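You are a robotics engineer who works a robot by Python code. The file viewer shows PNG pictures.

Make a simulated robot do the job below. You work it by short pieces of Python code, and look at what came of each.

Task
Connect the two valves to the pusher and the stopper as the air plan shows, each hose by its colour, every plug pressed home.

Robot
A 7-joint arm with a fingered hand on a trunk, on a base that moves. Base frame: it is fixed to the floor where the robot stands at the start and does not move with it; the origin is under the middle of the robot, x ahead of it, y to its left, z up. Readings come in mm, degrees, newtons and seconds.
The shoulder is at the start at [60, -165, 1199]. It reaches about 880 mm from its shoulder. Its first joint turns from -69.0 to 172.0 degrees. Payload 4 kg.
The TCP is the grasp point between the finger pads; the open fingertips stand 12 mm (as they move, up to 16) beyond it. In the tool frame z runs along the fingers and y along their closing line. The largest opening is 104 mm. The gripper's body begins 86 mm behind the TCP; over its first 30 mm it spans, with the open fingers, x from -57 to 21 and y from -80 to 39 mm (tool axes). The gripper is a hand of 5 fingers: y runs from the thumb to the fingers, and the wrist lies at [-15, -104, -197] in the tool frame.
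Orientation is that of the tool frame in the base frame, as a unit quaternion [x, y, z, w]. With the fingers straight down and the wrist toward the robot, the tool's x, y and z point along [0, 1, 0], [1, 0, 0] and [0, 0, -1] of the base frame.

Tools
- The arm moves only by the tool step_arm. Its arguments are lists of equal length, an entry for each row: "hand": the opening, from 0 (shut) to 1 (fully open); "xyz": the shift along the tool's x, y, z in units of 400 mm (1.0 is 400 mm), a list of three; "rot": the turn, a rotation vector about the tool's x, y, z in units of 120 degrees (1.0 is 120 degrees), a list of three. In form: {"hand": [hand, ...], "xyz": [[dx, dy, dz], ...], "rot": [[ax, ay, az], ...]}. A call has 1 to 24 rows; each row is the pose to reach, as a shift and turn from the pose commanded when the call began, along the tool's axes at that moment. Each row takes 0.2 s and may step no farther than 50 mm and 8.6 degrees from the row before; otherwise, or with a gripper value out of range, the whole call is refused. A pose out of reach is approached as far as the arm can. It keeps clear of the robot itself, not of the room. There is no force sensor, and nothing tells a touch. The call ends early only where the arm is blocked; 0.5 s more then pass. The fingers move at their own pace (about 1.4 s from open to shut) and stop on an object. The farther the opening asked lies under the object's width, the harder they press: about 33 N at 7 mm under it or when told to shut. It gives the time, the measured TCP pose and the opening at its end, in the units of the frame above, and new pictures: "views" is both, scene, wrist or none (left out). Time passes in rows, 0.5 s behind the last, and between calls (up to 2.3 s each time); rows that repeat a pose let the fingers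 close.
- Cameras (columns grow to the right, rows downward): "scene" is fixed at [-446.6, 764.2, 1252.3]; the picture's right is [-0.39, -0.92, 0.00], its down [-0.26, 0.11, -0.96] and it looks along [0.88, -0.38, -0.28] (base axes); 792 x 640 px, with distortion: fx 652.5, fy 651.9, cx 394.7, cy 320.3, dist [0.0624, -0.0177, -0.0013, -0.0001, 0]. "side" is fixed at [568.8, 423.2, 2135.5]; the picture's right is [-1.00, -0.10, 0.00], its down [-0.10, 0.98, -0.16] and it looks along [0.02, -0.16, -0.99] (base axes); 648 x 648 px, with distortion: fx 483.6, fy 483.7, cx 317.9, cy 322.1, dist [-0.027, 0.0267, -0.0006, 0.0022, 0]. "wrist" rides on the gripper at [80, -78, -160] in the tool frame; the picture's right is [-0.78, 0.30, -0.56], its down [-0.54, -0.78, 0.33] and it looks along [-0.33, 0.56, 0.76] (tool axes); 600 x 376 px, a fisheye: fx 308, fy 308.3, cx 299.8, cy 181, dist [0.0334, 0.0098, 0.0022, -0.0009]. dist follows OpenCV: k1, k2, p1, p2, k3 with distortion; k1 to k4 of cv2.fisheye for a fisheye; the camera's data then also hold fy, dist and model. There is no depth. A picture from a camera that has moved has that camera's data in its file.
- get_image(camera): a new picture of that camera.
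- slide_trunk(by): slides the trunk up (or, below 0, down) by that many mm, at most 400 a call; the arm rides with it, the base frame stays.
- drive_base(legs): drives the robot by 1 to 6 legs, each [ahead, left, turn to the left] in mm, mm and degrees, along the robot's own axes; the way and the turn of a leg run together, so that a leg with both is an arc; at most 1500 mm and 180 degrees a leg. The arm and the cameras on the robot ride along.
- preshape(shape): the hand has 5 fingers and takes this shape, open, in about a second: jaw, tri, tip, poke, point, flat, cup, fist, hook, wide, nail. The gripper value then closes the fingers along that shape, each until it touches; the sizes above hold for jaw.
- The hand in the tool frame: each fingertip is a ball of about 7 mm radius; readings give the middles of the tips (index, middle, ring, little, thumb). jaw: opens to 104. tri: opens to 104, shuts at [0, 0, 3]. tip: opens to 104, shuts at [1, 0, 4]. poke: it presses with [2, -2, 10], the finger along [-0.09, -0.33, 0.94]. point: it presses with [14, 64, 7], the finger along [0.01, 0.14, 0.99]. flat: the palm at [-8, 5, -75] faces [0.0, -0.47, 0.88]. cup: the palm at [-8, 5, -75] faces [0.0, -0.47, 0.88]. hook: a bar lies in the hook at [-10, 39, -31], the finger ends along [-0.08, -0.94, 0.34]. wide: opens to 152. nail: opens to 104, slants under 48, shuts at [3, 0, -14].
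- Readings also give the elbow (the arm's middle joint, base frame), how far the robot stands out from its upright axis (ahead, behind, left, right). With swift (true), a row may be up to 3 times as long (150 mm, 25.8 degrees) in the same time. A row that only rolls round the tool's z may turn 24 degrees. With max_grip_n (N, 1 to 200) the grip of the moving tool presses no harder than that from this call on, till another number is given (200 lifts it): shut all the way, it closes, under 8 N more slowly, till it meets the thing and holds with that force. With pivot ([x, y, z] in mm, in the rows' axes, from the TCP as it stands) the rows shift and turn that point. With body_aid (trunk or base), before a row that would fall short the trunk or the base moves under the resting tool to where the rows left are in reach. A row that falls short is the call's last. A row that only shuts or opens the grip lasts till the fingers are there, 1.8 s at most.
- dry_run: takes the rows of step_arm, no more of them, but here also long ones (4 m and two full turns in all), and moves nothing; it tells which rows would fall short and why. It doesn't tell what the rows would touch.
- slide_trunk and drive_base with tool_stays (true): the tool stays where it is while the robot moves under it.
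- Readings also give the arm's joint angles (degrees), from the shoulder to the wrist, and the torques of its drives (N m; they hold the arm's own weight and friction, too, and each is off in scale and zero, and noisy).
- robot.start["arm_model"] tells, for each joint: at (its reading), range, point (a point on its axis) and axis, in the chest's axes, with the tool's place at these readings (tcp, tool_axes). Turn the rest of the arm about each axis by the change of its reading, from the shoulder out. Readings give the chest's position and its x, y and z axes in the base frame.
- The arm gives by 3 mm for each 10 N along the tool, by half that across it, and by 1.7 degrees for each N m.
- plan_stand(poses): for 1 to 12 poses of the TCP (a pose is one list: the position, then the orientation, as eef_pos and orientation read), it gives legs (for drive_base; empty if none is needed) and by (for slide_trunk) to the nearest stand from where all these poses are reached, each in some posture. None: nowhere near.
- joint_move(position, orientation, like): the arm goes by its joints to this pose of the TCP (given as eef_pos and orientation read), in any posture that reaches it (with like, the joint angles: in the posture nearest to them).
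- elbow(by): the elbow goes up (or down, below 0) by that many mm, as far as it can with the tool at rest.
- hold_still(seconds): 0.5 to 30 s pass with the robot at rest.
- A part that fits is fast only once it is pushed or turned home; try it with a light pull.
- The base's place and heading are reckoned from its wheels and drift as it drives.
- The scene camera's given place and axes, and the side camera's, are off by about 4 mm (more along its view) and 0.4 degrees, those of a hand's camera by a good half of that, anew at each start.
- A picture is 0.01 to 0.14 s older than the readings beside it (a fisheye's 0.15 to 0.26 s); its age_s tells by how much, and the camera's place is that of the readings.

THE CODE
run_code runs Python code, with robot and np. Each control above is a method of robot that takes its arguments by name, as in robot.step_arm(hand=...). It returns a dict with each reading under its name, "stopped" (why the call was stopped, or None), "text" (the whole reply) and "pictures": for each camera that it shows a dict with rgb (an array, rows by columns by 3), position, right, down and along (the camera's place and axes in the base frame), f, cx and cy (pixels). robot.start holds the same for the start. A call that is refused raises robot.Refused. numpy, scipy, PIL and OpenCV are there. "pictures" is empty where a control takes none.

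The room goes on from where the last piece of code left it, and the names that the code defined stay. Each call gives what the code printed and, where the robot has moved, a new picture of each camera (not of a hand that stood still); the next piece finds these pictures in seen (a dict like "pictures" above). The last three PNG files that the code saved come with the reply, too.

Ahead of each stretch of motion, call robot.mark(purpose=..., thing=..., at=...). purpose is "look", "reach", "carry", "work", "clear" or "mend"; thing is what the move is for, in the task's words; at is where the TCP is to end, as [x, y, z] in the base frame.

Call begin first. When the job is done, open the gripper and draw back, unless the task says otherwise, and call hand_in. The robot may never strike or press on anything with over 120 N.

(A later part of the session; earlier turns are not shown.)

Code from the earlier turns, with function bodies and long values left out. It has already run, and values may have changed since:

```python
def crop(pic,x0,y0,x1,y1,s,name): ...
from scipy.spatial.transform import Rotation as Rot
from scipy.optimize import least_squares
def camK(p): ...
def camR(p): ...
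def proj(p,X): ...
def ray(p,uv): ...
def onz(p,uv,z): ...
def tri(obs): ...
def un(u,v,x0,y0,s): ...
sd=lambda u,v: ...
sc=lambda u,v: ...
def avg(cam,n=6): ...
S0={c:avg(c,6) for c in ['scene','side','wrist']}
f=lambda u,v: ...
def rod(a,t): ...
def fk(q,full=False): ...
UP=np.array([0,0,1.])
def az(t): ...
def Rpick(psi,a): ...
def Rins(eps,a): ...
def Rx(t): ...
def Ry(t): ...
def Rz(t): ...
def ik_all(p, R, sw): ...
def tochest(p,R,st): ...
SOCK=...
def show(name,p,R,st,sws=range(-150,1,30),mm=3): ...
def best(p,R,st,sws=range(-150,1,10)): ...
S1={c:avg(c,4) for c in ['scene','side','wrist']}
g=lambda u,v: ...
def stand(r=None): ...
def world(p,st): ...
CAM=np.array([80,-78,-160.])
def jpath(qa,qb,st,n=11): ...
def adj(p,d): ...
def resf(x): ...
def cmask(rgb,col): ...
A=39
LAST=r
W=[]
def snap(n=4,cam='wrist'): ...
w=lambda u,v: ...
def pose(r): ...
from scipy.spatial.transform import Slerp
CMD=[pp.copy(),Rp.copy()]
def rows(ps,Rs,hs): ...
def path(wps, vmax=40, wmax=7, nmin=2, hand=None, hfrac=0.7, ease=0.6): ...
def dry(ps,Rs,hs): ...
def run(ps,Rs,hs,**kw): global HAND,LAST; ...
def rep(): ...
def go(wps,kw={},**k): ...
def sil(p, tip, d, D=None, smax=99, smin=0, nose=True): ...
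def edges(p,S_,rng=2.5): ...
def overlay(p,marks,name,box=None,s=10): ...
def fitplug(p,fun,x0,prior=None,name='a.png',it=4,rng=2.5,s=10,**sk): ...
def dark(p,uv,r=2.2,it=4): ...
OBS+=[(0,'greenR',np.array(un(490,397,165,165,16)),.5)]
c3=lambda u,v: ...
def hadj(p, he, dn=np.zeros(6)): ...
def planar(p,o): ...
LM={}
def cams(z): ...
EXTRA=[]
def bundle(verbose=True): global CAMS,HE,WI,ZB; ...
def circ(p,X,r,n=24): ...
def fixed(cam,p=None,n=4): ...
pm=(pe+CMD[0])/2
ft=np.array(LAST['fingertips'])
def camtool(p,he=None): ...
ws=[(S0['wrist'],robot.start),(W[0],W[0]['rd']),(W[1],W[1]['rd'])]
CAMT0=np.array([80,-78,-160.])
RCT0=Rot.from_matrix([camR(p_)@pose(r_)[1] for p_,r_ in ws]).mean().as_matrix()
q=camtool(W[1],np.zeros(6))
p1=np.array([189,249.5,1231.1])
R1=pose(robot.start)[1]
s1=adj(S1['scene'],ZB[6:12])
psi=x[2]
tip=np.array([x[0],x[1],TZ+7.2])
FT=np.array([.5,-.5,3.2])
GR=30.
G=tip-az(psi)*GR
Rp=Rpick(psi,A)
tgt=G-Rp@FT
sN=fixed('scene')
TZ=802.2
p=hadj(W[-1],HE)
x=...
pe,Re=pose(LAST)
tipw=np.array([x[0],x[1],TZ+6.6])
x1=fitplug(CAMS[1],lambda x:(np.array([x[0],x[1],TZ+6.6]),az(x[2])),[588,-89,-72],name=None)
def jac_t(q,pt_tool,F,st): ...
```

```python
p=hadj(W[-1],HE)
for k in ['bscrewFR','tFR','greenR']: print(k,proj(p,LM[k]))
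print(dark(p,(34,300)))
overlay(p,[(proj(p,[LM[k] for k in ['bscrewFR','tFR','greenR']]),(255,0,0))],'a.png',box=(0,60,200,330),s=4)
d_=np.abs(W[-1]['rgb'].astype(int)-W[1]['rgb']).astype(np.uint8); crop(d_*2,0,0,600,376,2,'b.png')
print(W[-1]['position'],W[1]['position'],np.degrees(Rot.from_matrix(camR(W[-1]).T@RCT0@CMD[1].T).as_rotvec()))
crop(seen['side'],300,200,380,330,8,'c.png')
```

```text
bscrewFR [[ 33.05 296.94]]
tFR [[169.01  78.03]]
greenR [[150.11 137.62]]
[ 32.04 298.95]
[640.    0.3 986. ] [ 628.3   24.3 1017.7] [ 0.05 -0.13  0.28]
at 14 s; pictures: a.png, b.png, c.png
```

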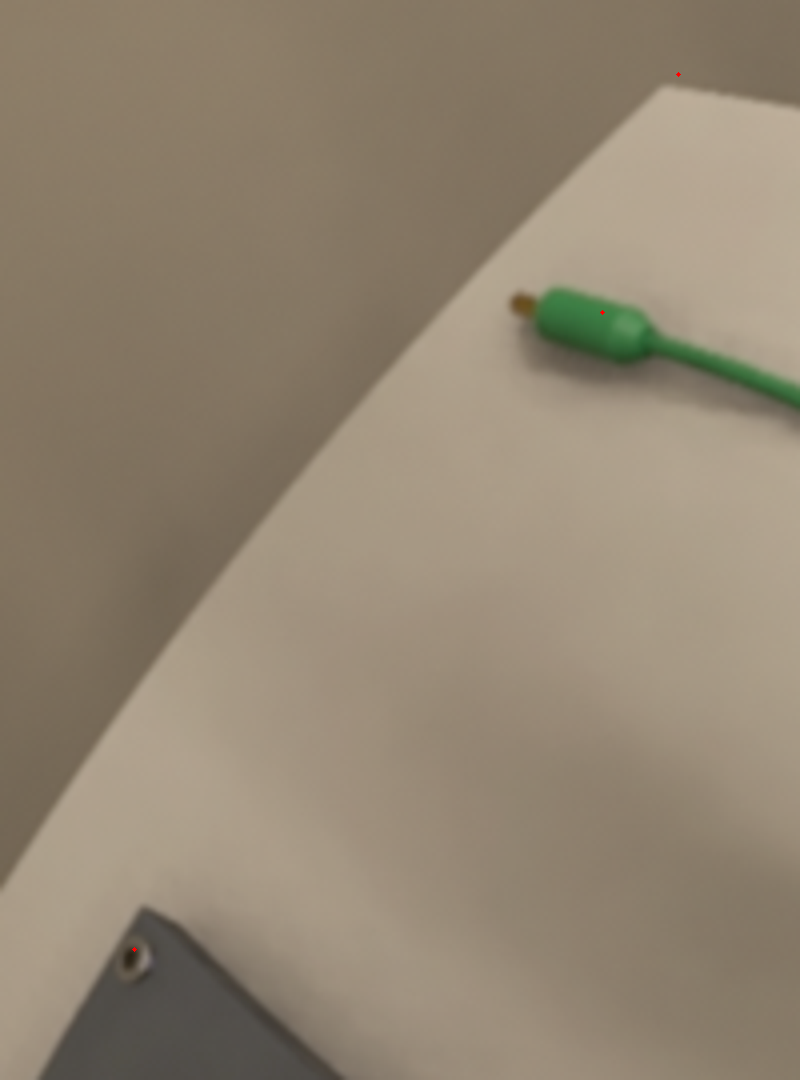

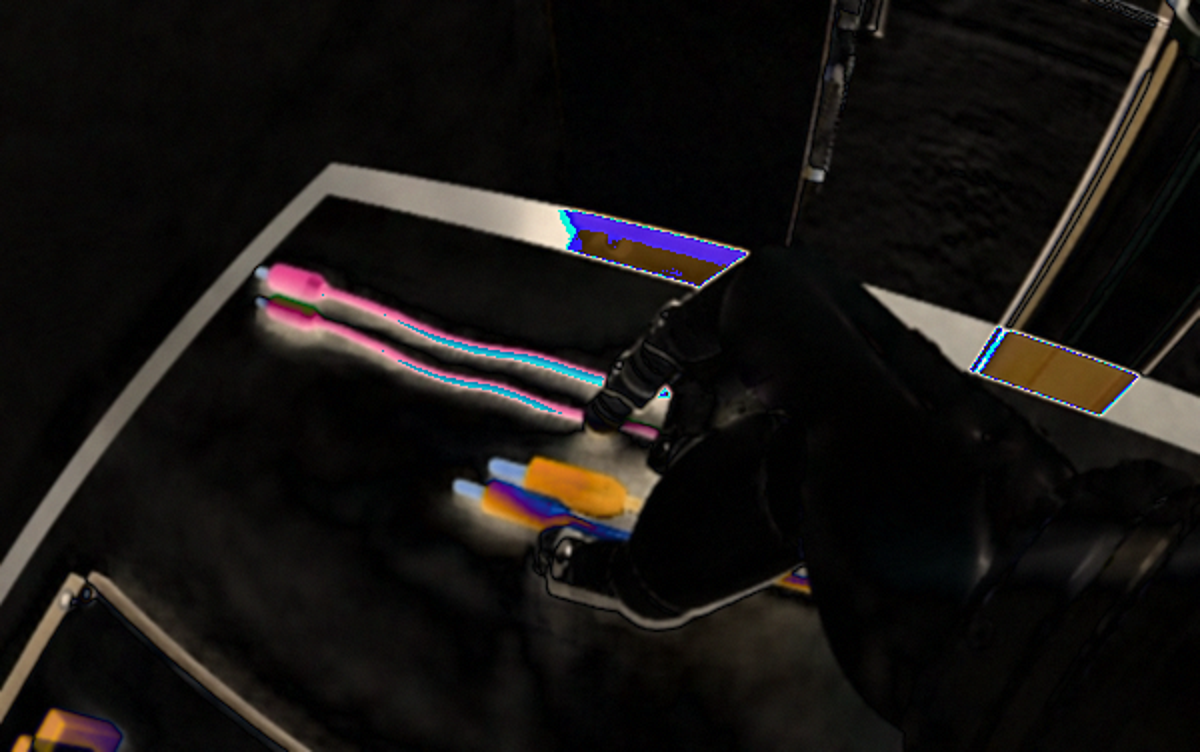

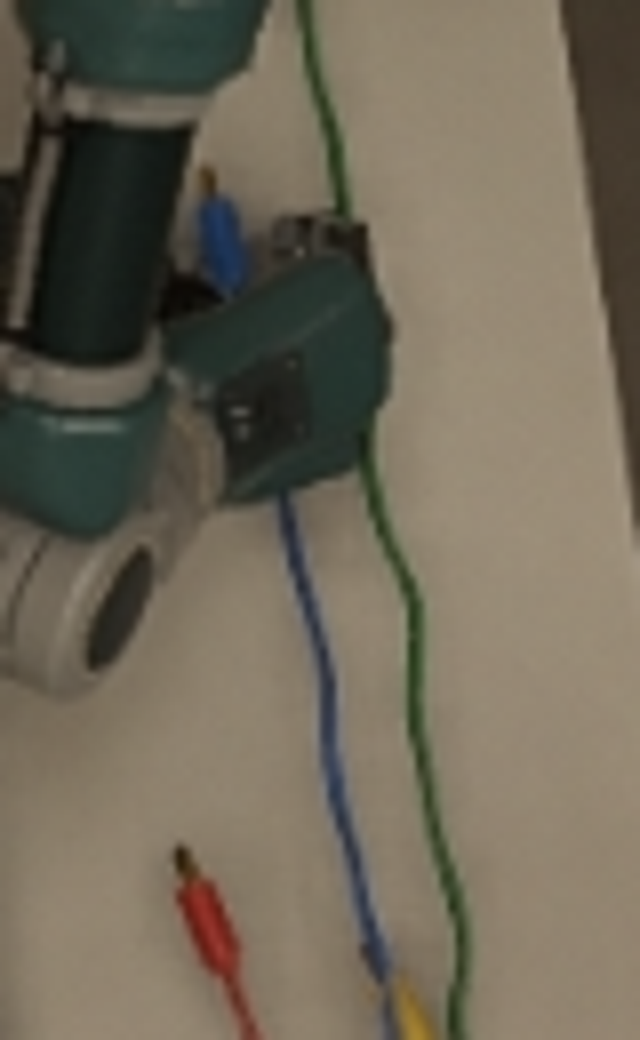

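```python
p=hadj(W[-1],HE)
crop(p,150,65,185,100,20,'a.png'); crop(p,120,120,175,165,14,'b.png')
obs=[('bscrewFR',dark(p,(33,299)),.2),('tFR',np.array(un(666,85,0,60,4)),.5),('greenR',np.array(un(592,324,0,60,4)),.5),('btip',proj(p,[x[0],x[1],TZ+6.6])[0],.3)]
def f_(dn):
    q=hadj(W[-1],HE,dn); return np.r_[np.concatenate([(proj(q,LM[k])[0]-uv)/s for k,uv,s in obs]),dn/np.array([3,3,3,1,1,1])]
so=least_squares(f_,np.zeros(6)); print(so.x,so.fun)
def toolpose(c):
    ct=camtool(c); R=camR(c).T@camR(ct); return c['position']-R@ct['position'],R
q=hadj(W[-1],HE,so.x); pt,Rt=toolpose(q); print(pt,'thumb',pt+Rt@[.7,-22,3.1],'index',pt+Rt@[.7,22,3.9],'grasp pt',Rt.T@(LM['btip']-az(-72)*30-pt))
```

```text
[-2.83  2.4   2.89  0.09  0.05 -0.1 ] [-0.04  0.08  0.62 -0.23 -0.49  0.32  0.1  -0.21 -0.94  0.8   0.96  0.09  0.05 -0.1 ]
[575.63 -58.23 814.01] thumb [597.31 -53.71 812.08] index [555.67 -67.95 811.37] grasp pt [-2.08 -1.26  8.8 ]
at 14 s; pictures: a.png, b.png
```

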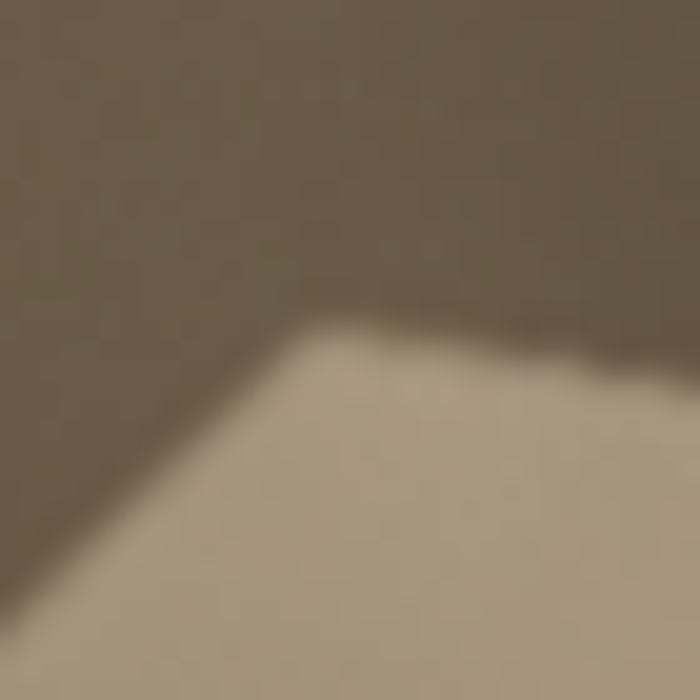

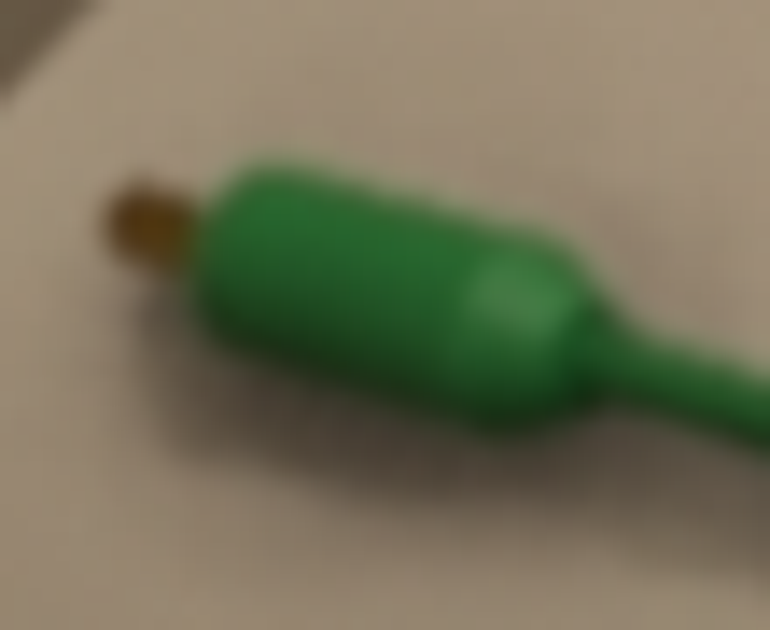

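```python
def onplane(p,uv,P0,n):
    d=ray(p,uv); return p['position']+d*((P0-p['position'])@n)/(d@n)
pt1,Rt1=toolpose(CAMS[1])
print('W1 tool',pt1)
for nm,uv1,uv2 in [('little',un(205,548,545,320,18),un(302,652,540,315,14)),('ring',un(385,517,545,320,18),un(435,628,540,315,14)),('nail',un(610,468,545,320,18),un(630,608,540,315,14)),('idxPIP',un(737,188,545,320,18),un(712,380,540,315,14))]:
    for y in (22,30):
        X1=onplane(sN,uv1,pt1+Rt1[:,1]*y,Rt1[:,1]); X2=onplane(sN,uv2,pt+Rt[:,1]*y,Rt[:,1]); print(nm,y,Rt1.T@(X1-pt1),Rt.T@(X2-pt),X2)
sN=fixed('scene',n=8)
overlay(sN,[(circ(sN,pt+Rt@[.7,22,3.9],6.3),(255,0,0))],'a.png',box=(548,340,598,372),s=24)
crop(S1['scene'],550,85,630,135,14,'b.png')
```

```text
W1 tool [567.64 -38.21 843.06]
little 22 [-59.76  22.   -44.64] [-57.61  22.   -42.49] [532.36   2.82 810.87]
little 30 [-66.15  30.   -56.2 ] [-63.71  30.   -54.  ] [521.01  11.68 815.99]
ring 22 [-36.24  22.   -20.09] [-35.25  22.   -19.23] [542.39 -27.58 806.8 ]
ring 30 [-42.92  30.   -31.94] [-41.6   30.   -31.01] [530.92 -18.37 811.97]
nail 22 [-5.01 22.   10.77] [-2.37 22.   18.37] [557.79 -74.3  798.18]
nail 30 [-12.06  30.    -1.46] [-9.11 30.    6.16] [546.15 -64.54 803.44]
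idxPIP 22 [28.77 22.    1.82] [29.79 22.    3.87] [562.72 -89.45 829.66]
idxPIP 30 [ 21.31  30.   -10.29] [22.69 30.   -8.18] [551.01 -79.52 834.56]
at 14 s; pictures: a.png, b.png
```

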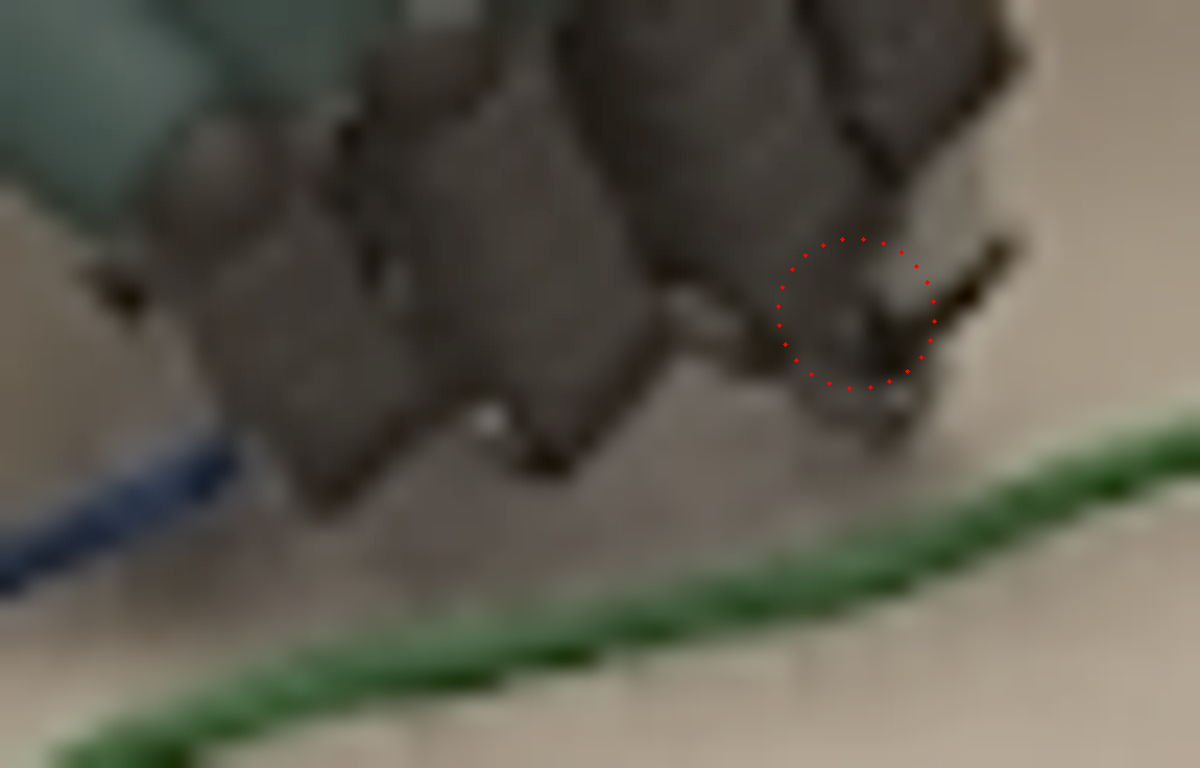

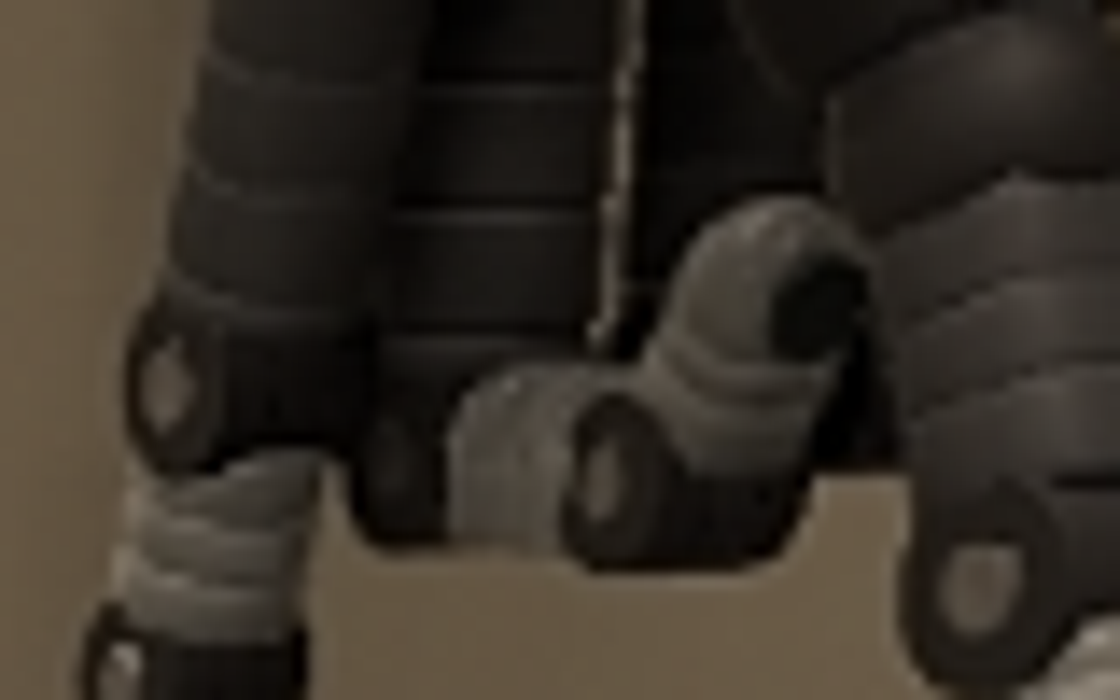

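```python
p1=CMD[0]+UP*3; R1=CMD[1].copy()
run(np.array([p1,p1]),np.array([R1,R1]),[.2,0.])
p=snap(); crop(p,220,180,340,300,8,'a.png'); sN=fixed('scene'); crop(sN,540,315,610,375,14,'b.png')
```

```text
eef [578.4 -58.5 812.2] err [1.49 0.77 0.53] [ 0.13 -0.16  0.22] w 8.0 tips [0.6, 12.9, 5.4] [0.9, -14.1, 4.8] 
 q [70.5, 43.8, -127.4, 93.7, 80.1, -92.0, -113.0] tq [12.08, 2.63, 3.76, 1.6, 0.33, -0.42, -0.11] chest z 1297.9
at 15 s; pictures: scene, wrist, side, a.png, b.png
```

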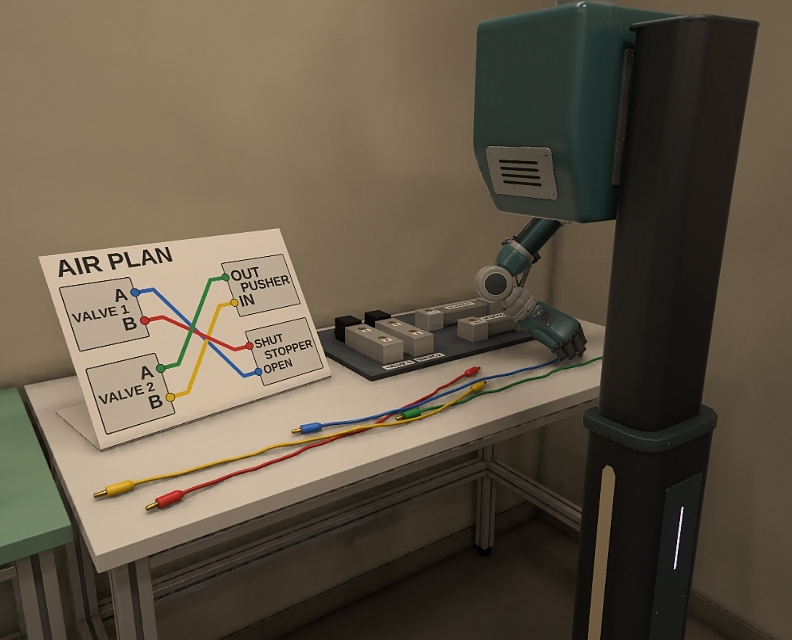

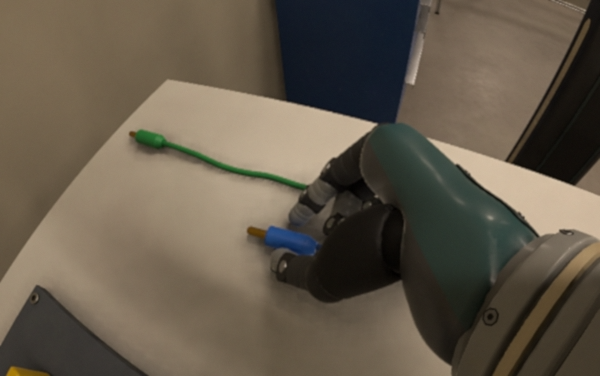

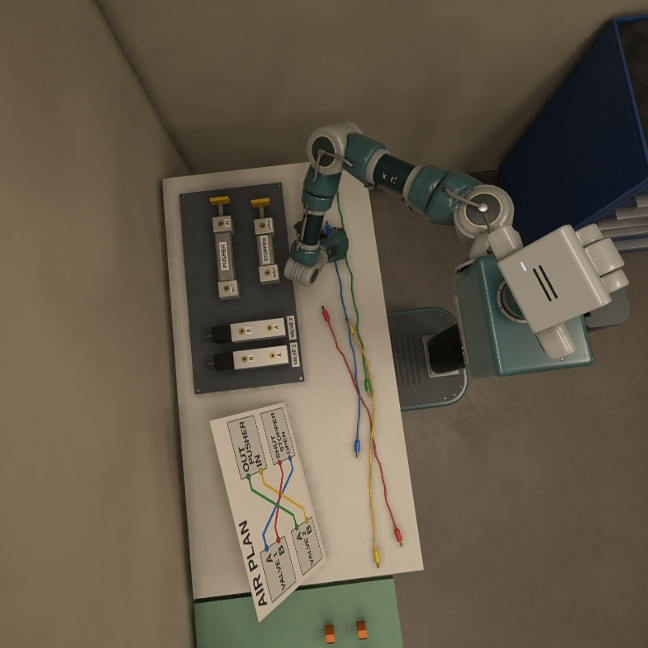

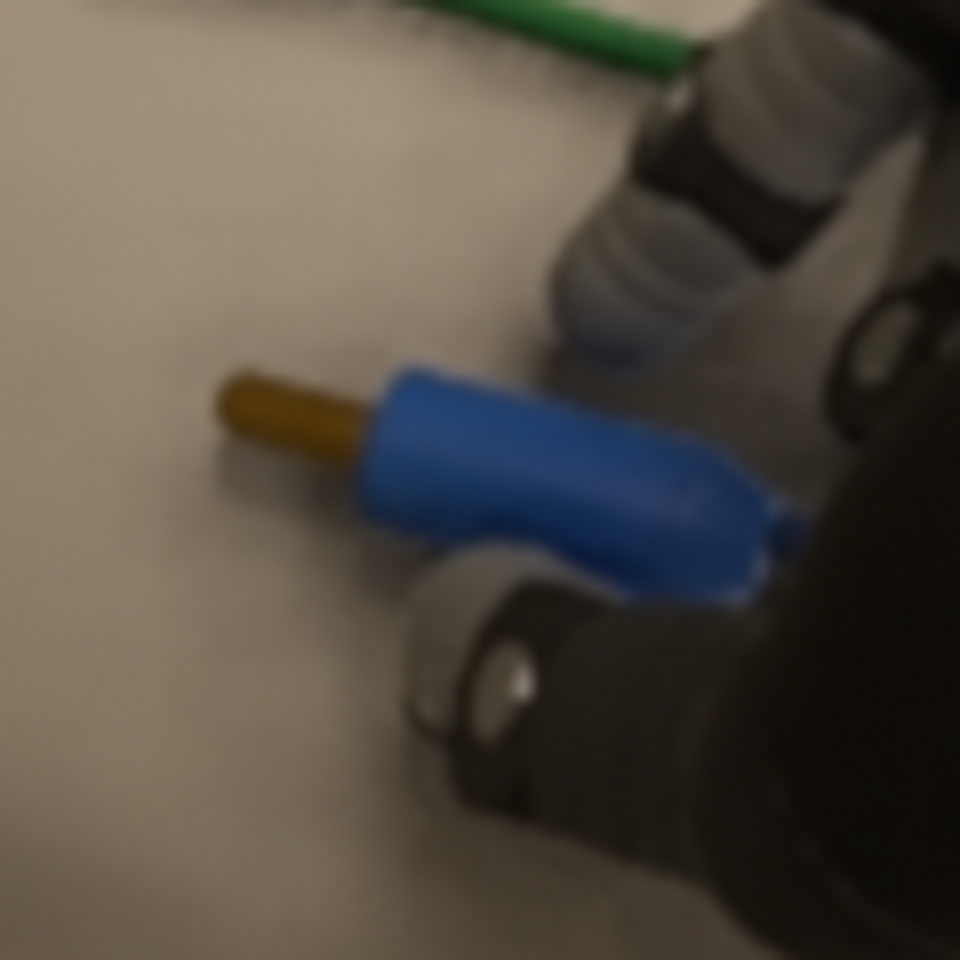

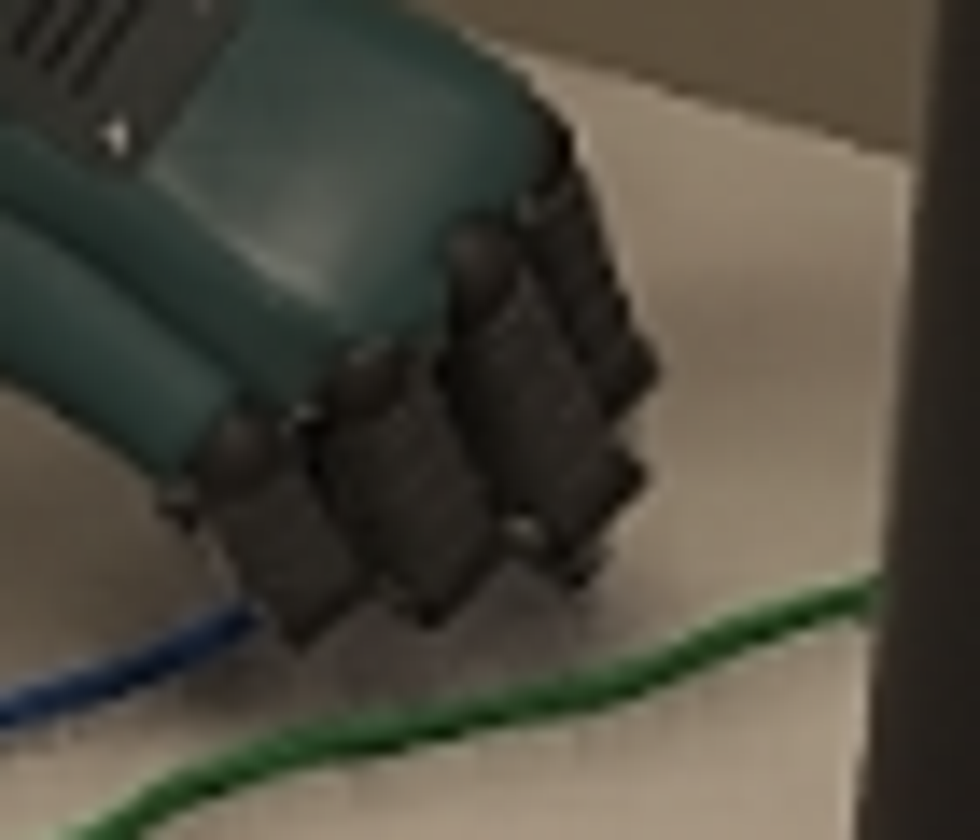

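```python
r=robot.get_image(camera='wrist'); p2=r['pictures']['wrist']; print(r['text'],p2['age_s'],p2['position'],W[-1]['position'],W[-1]['age_s'],seen['wrist']['age_s'])
crop(p2,220,180,340,300,8,'a.png')
print(np.abs(p2['rgb'].astype(float)-W[-1]['rgb'])[180:300,220:340].mean())
```

```text
taken 0.226 [639.3   0.1 987.9] [639.3   0.1 987.9] 0.226 0.226
7.8533333333333335
at 15 s; pictures: a.png
```

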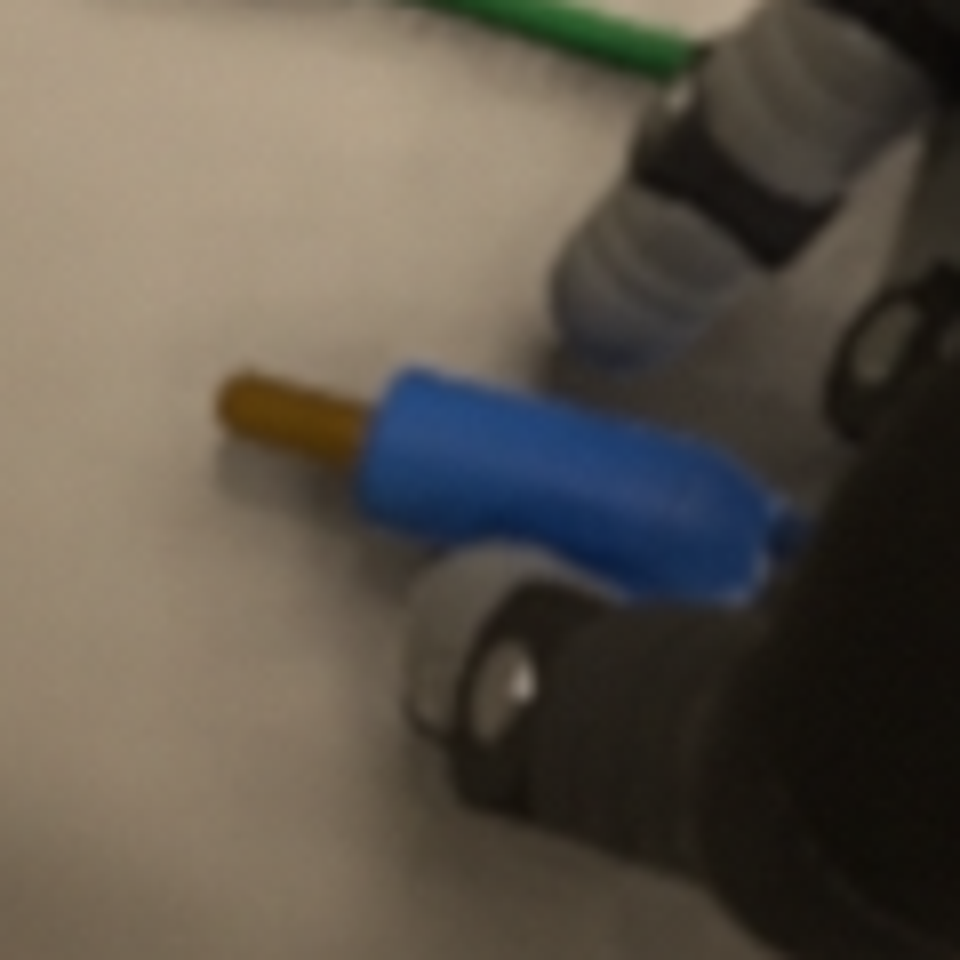

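```python
def hold(t=.5):
    global LAST
    LAST=robot.hold_still(seconds=t); rep()
hold(); p=snap(); print(p['position'],p['age_s']); crop(p,220,180,340,300,8,'a.png')
```

```text
eef [578.4 -58.9 812.1] err [1.49 0.37 0.43] [ 0.19 -0.07  0.2 ] w 6.8 tips [2.3, 9.6, 3.3] [1.1, -10.9, 3.3] 
 q [70.5, 43.8, -127.4, 93.7, 80.1, -92.0, -113.0] tq [12.02, 2.6, 4.2, 2.03, 0.46, -0.25, -0.14] chest z 1297.9
[639.3  -0.2 987.9] 0.229
at 16 s; pictures: scene, wrist, side, a.png
```

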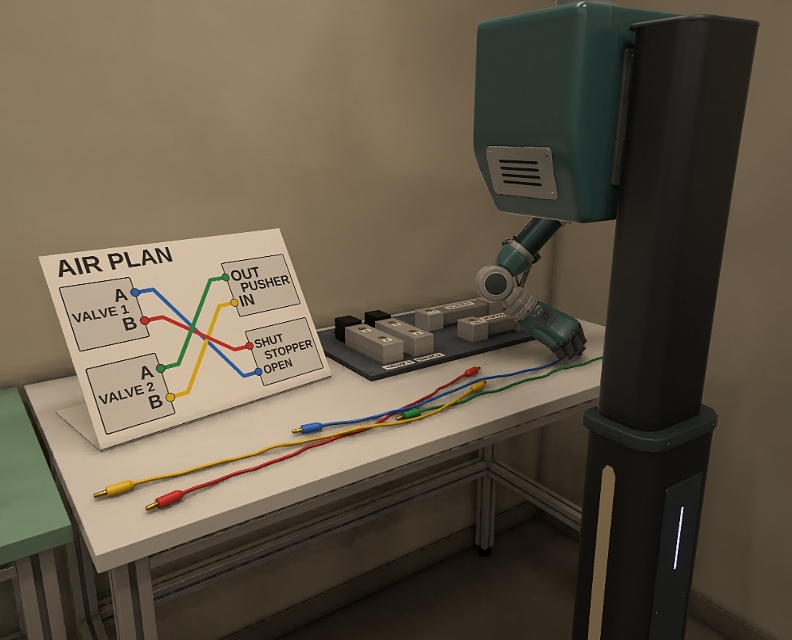

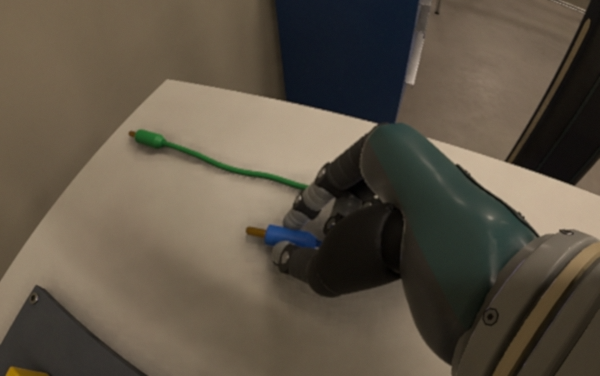

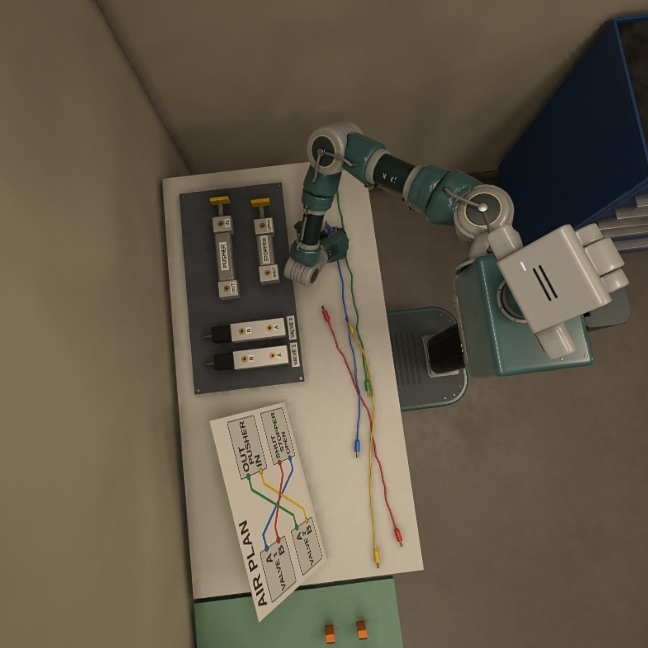

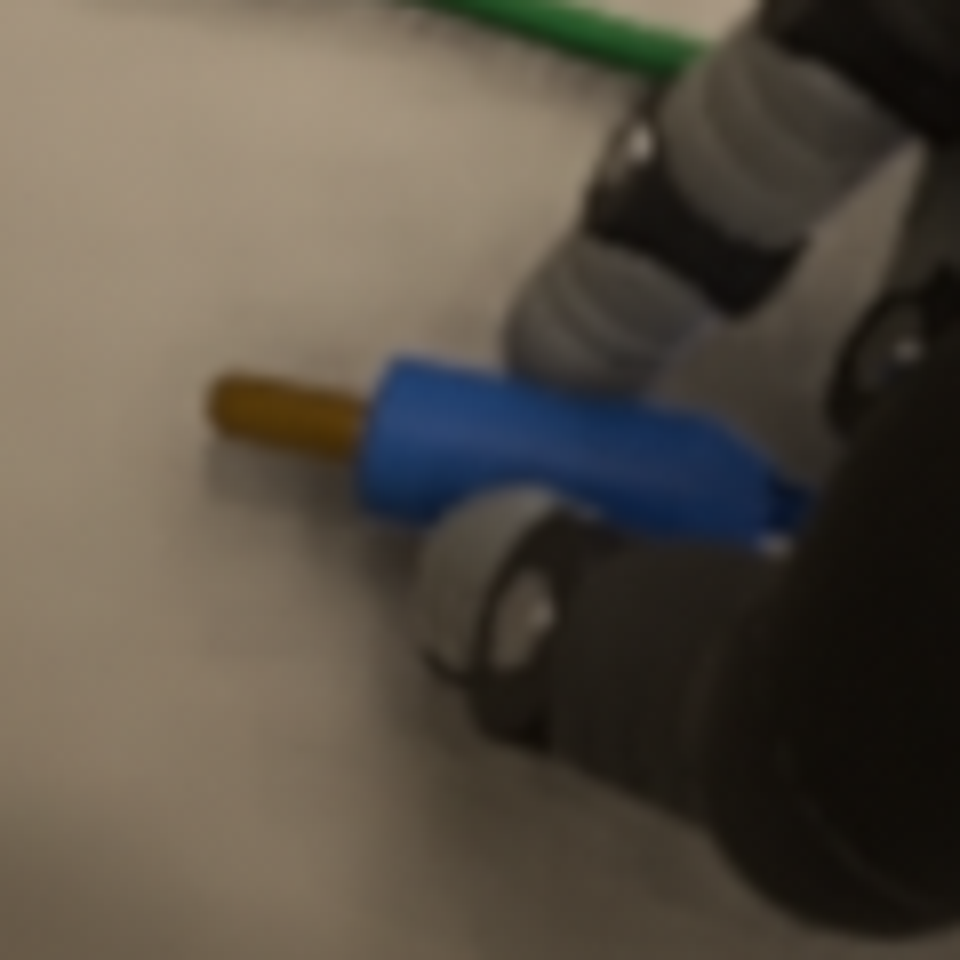

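```python
print(len(W))
crop(W[4],150,62,185,97,20,'a.png'); crop(W[4],120,117,175,162,14,'b.png')
SIGW={1:3.,2:3.}
import inspect
def bundle(verbose=True):
    global WI,CAMS,HE,ZB
    WI=sorted({o[0] for o in OBS if isinstance(o[0],int)}); names=sorted({o[1] for o in OBS}); nz=27+6*len(WI)
    C=cams(np.zeros(nz))
    X0=np.array([LM[k] if k in LM else tri([(C[o[0]],o[2]) for o in OBS if o[1]==k])[0] for k in names])
    sig=np.r_[[2.5,2.5,5,.25,.25,.25,5,3,3,.25,.25,.25,8,8,.4,1.5,1.5,2.5,.15,.15,.15],[.6,.6,.6,.1,.1,.1],np.concatenate([np.array([.6,.6,.6,.1,.1,.1])*SIGW.get(i,1) for i in WI])]
    G_={c:[o for o in OBS if o[0]==c] for c in C}; G_={c:(np.array([names.index(o[1]) for o in g_]),np.array([o[2] for o in g_]),np.array([o[3] for o in g_])[:,None]) for c,g_ in G_.items() if g_}
    def rs(v):
        C=cams(v[:nz]); X=v[nz:].reshape(-1,3); L=dict(zip(names,X)); o=[((proj(C[c],X[i])-uv)/s).ravel() for c,(i,uv,s) in G_.items()]
        zs=np.array([L[k][2] for k in SOCK]); zp=np.array([L[k][2] for k in ['redR','blueR','greenR','greenL','yelL','redL','blueL','btip']])
        o+=[v[:nz]/sig,(zs-zs.mean())/.2,(zp-zp.mean())/.7,[(L['tFR'][2]+6.6-zp.mean())/.5,(L['tFL'][2]+6.6-zp.mean())/.5]]
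        for e in EXTRA: o.append(np.atleast_1d(e(L,C,v)))
        return np.concatenate(o)
    so=least_squares(rs,np.r_[np.zeros(nz),X0.ravel()],loss='soft_l1',f_scale=2,max_nfev=25); v=so.x; ZB=v[:nz]
    sd_=np.sqrt(np.diag(np.linalg.inv(so.jac.T@so.jac)))
    CAMS=cams(v[:nz]); HE=v[15:21]; LM.update(dict(zip(names,v[nz:].reshape(-1,3))))
    if verbose:
        print('fixed',v[:15],'\nHE',HE,sd_[15:21]); print('noise',WI,v[27:nz].reshape(-1,6))
        for k,s_ in zip(names,sd_[nz:].reshape(-1,3)):
            if verbose==2 or k in SOCK or k in('tFR','btip'): print(k,LM[k],s_)
    for o in OBS:
        e=proj(CAMS[o[0]],LM[o[1]])[0]-o[2]
        if np.linalg.norm(e)>3*o[3]: print('outlier',o[0],o[1],e)
OBS+=[(1,'greenR',np.array(un(450,292,115,135,14)),.5),(2,'bscrewFR',dark(W[2],(33,299)),.2),(2,'tFR',np.array(un(320,320,150,65,20)),.5),(2,'greenR',np.array(un(392,295,120,120,14)),.5),(2,'btip',obs[3][1],.3)]
print(dark(W[4],(34,297)))
```

```text
5
[ 32.38 297.29]
at 16 s; pictures: a.png, b.png
```

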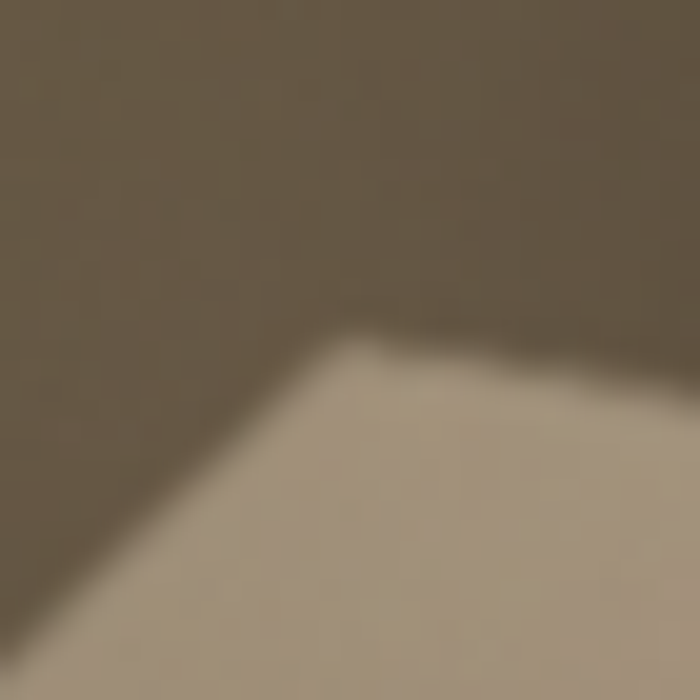

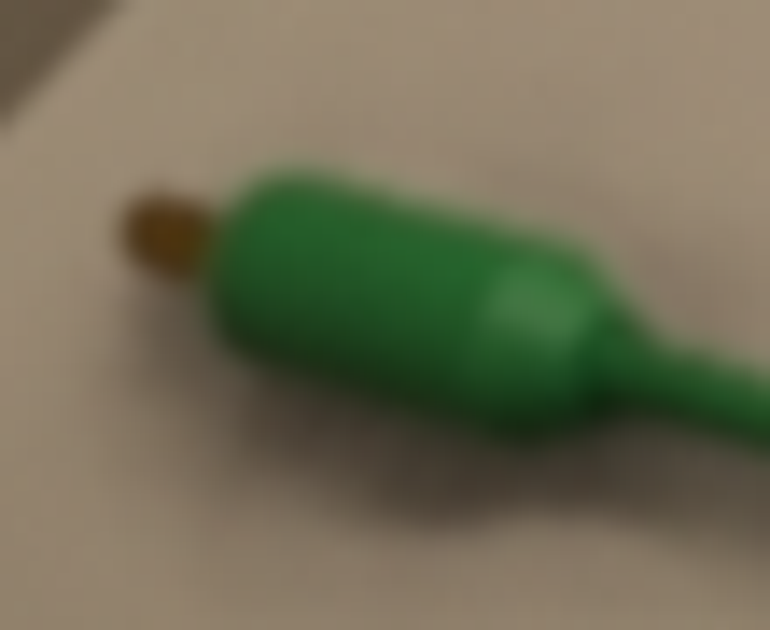

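```python
OBS+=[(4,'bscrewFR',dark(W[4],(33,297)),.2),(4,'tFR',np.array(un(345,330,150,62,20)),.5),(4,'greenR',np.array(un(410,302,120,117,14)),.5)]
bundle()
pt,Rt=toolpose(CAMS[4]); TZb=LM['tFR'][2]; print('tool',pt,'tips z',(pt+Rt@[1.5,0,3.5])[2]-TZb)
x=fitplug(CAMS[4],lambda x:(np.array([x[0],x[1],TZb+6.6]),az(x[2])),[*onz(CAMS[4],un(207,402,220,180,8),TZb+6.6)[:2],-76],name='a.png',smax=22,s=14); print(x)
tw=np.array([x[0],x[1],TZb+6.6]); print('tip in tool',Rt.T@(tw-pt),'dir',Rt.T@az(x[2]),'grasp',Rt.T@(tw-30*az(x[2])-pt))
```

```text
fixed [-1.95  0.25 -2.75 -0.01  0.11 -0.16  1.61  0.69  1.91  0.02  0.32  0.32 -4.2   0.66 -0.13] 
HE [1.05 0.35 1.44 0.06 0.11 0.09] [1.46 1.4  2.23 0.12 0.13 0.13]
noise [0, 1, 2, 4] [[ 0.38 -0.11 -0.34  0.01 -0.01  0.  ]
 [-0.69 -2.51  0.44 -0.28  0.16  0.13]
 [-3.04  1.04  3.31  0.02  0.06 -0.06]
 [-0.01  0.23 -0.24  0.03 -0.02 -0.01]]
IN [877.03 -38.95 851.57] [2.   2.56 2.87]
OPEN [760.14 -43.97 851.53] [1.92 2.28 2.87]
OUT [837.44 142.71 851.53] [2.38 2.45 2.87]
SHUT [731.45  89.36 851.54] [2.2  2.22 2.87]
V1A [692.78 314.01 851.51] [2.96 2.38 2.87]
V1B [766.24 329.44 851.51] [3.01 2.49 2.87]
V2A [708.81 240.21 851.52] [2.68 2.3  2.87]
V2B [782.21 255.9  851.52] [2.74 2.42 2.87]
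btip [587.36 -90.74 807.49] [1.67 1.77 2.73]
tFR [ 495.24 -305.23  800.91] [1.96 2.42 2.66]
tool [577.48 -60.54 812.75] tips z 10.06315420573344
fit rms px 0.16 n 28 / 28
[588.09 -90.55 -68.05]
tip in tool [21.49 -0.67 24.05] dir [ 0.78 -0.06  0.63] grasp [-1.82  1.27  5.27]
at 16 s; pictures: a.png
```

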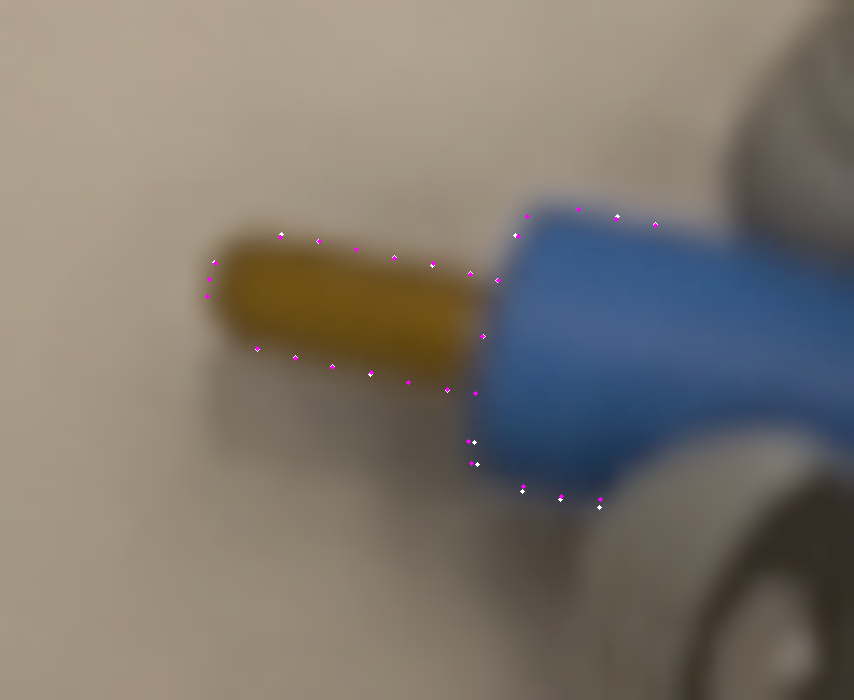

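```python
robot.mark(purpose="carry",thing="blue hose's plug to stopper OPEN",at=[760,-44,885])
p0=CMD[0].copy(); R0=CMD[1].copy()
run(*path([(p0+UP*25,R0),(p0+[8,0,70],R0)],vmax=13,ease=.9))
p=snap(); crop(p,220,180,340,300,8,'a.png')
```

```text
eef [586.4 -58.6 880.3] err [ 1.49  0.67 -1.37] [-0.07  0.17 -0.25] w 7.6 tips [1.6, 10.1, 3.3] [1.2, -12.1, 3.7] 
 q [78.3, 49.7, -125.6, 103.2, 82.6, -99.7, -112.4] tq [13.32, 2.41, 4.68, 1.85, 0.24, -1.04, -0.06] chest z 1297.9
at 18 s; pictures: scene, wrist, side, a.png
```

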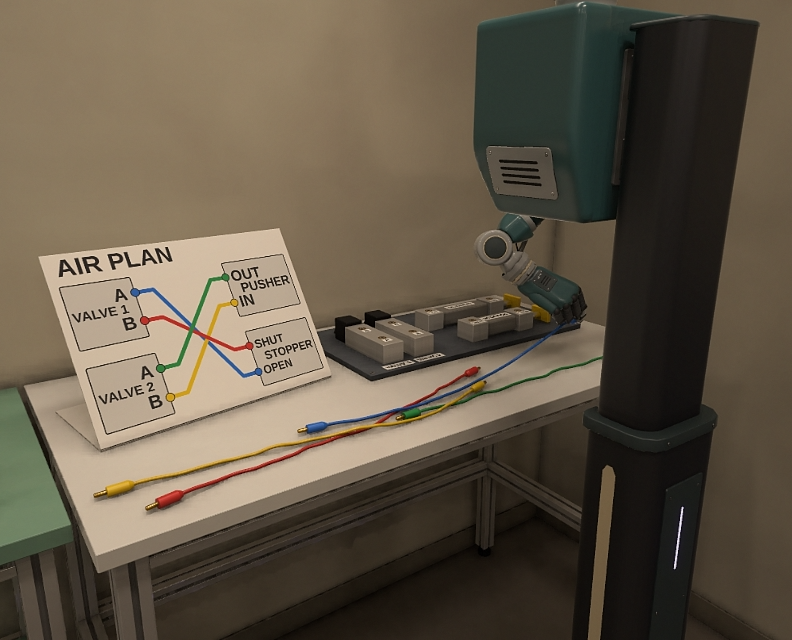

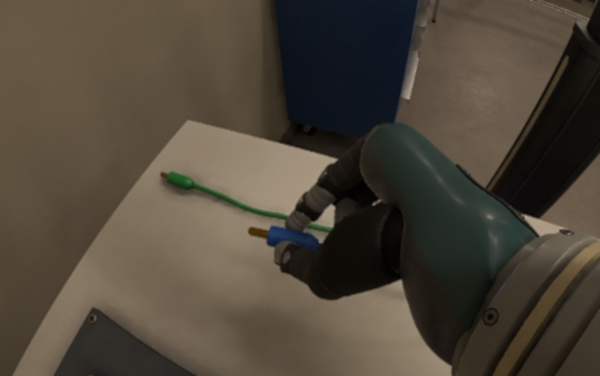

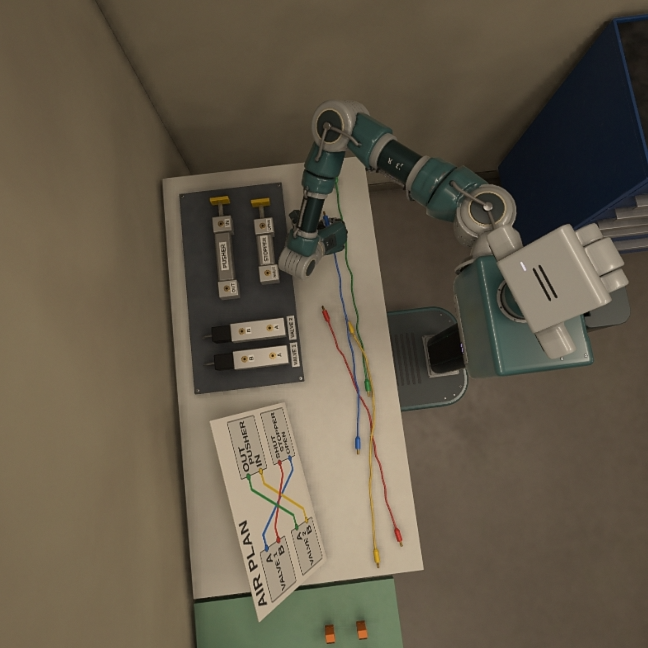

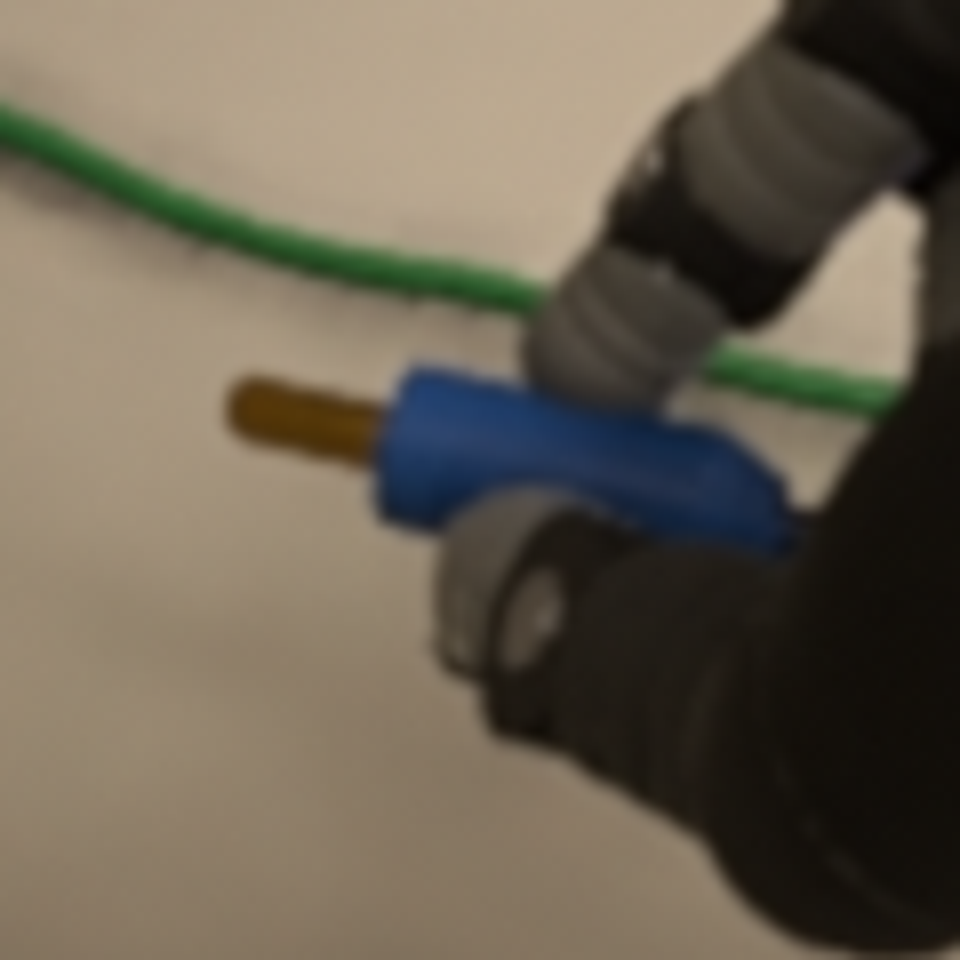

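```python
def dtool(pit,sk):
    pit,sk=np.radians(pit),np.radians(sk); return np.array([np.cos(pit)*np.cos(sk),np.sin(sk),np.sin(pit)*np.cos(sk)])
def inhand(p,x0,name='a.png',smax=22,prior=True):
    q=camtool(p); x0=np.array(x0,float)
    pr=lambda x:np.r_[(x[1]-30*np.sin(np.radians(x[4]))-GY)/.7,(x[3]-x0[3])/1.5]
    x=fitplug(q,lambda x:(x[:3],dtool(x[3],x[4])),x0,prior=pr,name=name,smax=smax,s=12); print('in hand',x,'grasp',x[:3]-30*dtool(x[3],x[4])); return x
GY=1.0
IH=inhand(W[-1],[20,-.7,24,39,-3.5])
def Rfor(IH,eps):
    # tool orientation with the plug pointing straight down and the fingers heading along eps
    d=dtool(IH[3],IH[4]); y=np.array([0,1.,0]); y=y-d*(y@d); y/=np.linalg.norm(y); e=np.cross(d,y)
    return np.c_[-UP,az(eps+90),az(eps)]@np.c_[d,y,e].T
def posefor(tipw,eps,ih=None):
    ih=IH if ih is None else ih; R=Rfor(ih,eps); return np.array(tipw,float)-R@ih[:3],R
print(Rfor([0,0,0,39,0],20)-Rins(20,39))
def track(ps,Rs,q=None):
    st=stand(); q=np.array(LAST['joint angles']) if q is None else q; out=[]
    for p_,R_ in zip(ps,Rs):
        pc,Rc=tochest(p_,R_,st); c=[(np.abs(q2-q).sum()-2*min(m,15),q2,m,sw) for sw in range(-160,20,4) for q2,m,el in ik_all(pc,Rc,sw)]
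        if not c: out.append(None); continue
        c.sort(key=lambda t:t[0]); q=c[0][1]; out.append((q.round(),round(c[0][2]),c[0][3]))
    return out
pg,Rg=posefor(LM['OPEN']+[0,0,30],20)
Rm=Slerp([0,1],Rot.from_matrix([CMD[1],Rg]))(.55).as_matrix()
pl=path([([680,-50,945],Rm),(pg,Rg)]); print(len(pl[0]))
for o,p_,R_ in list(zip(track(pl[0],pl[1]),pl[0],pl[1]))[::2]: print(o,p_.round(),(p_+R_@CAM).round())
print(dry(*pl))
```

```text
fit rms px 0.14 n 28 / 28
in hand [19.73  0.03 24.25 39.1  -2.07] grasp [-3.53  1.11  5.34]
[[0. 0. 0.]
 [0. 0. 0.]
 [0. 0. 0.]]
19
(array([  80.,   51., -125.,  104.,   84.,  -98., -113.]), 17, -116) [589. -59. 887.] [ 650.   -7. 1065.]
(array([  86.,   55., -126.,  105.,   87.,  -93., -115.]), 21, -116) [603. -57. 902.] [ 657.  -32. 1088.]
(array([  83.,   64., -114.,  106.,   89.,  -92., -118.]), 23, -108) [621. -55. 920.] [ 662.  -67. 1110.]
(array([  90.,   70., -117.,  104.,   96.,  -83., -121.]), 30, -108) [643. -53. 934.] [ 662. -106. 1121.]
(array([  96.,   75., -120.,  102.,  105.,  -73., -126.]), 27, -108) [666. -51. 943.] [ 655. -142. 1116.]
(array([  95.,   80., -120.,   99.,  115.,  -63., -133.]), 27, -108) [689. -50. 945.] [ 645. -170. 1092.]
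(array([  76.,   84., -102.,   95.,  126.,  -54., -141.]), 31, -108) [711. -48. 940.] [ 634. -186. 1055.]
(array([  89.,   83., -123.,   91.,  149.,  -44., -158.]), 14, -116) [730. -48. 931.] [ 625. -190. 1014.]
(array([  91.,   81., -133.,   87.,  175.,  -41., -179.]), -11, -124) [745. -47. 921.] [ 620. -187.  976.]
(array([  36.,   81.,  -74.,   84.,  173.,  -42., -179.]), -9, -116) [755. -47. 912.] [ 618. -182.  948.]
every row is in reach
fingertips at the last pose, as now bent (base frame): [[753.0, -37.0, 909.0], [718.0, -64.0, 956.0], [724.0, -66.0, 972.0], [728.0, -66.0, 985.0], [760.0, -58.0, 909.0]]
at 18 s; pictures: scene, wrist, side, a.png
```

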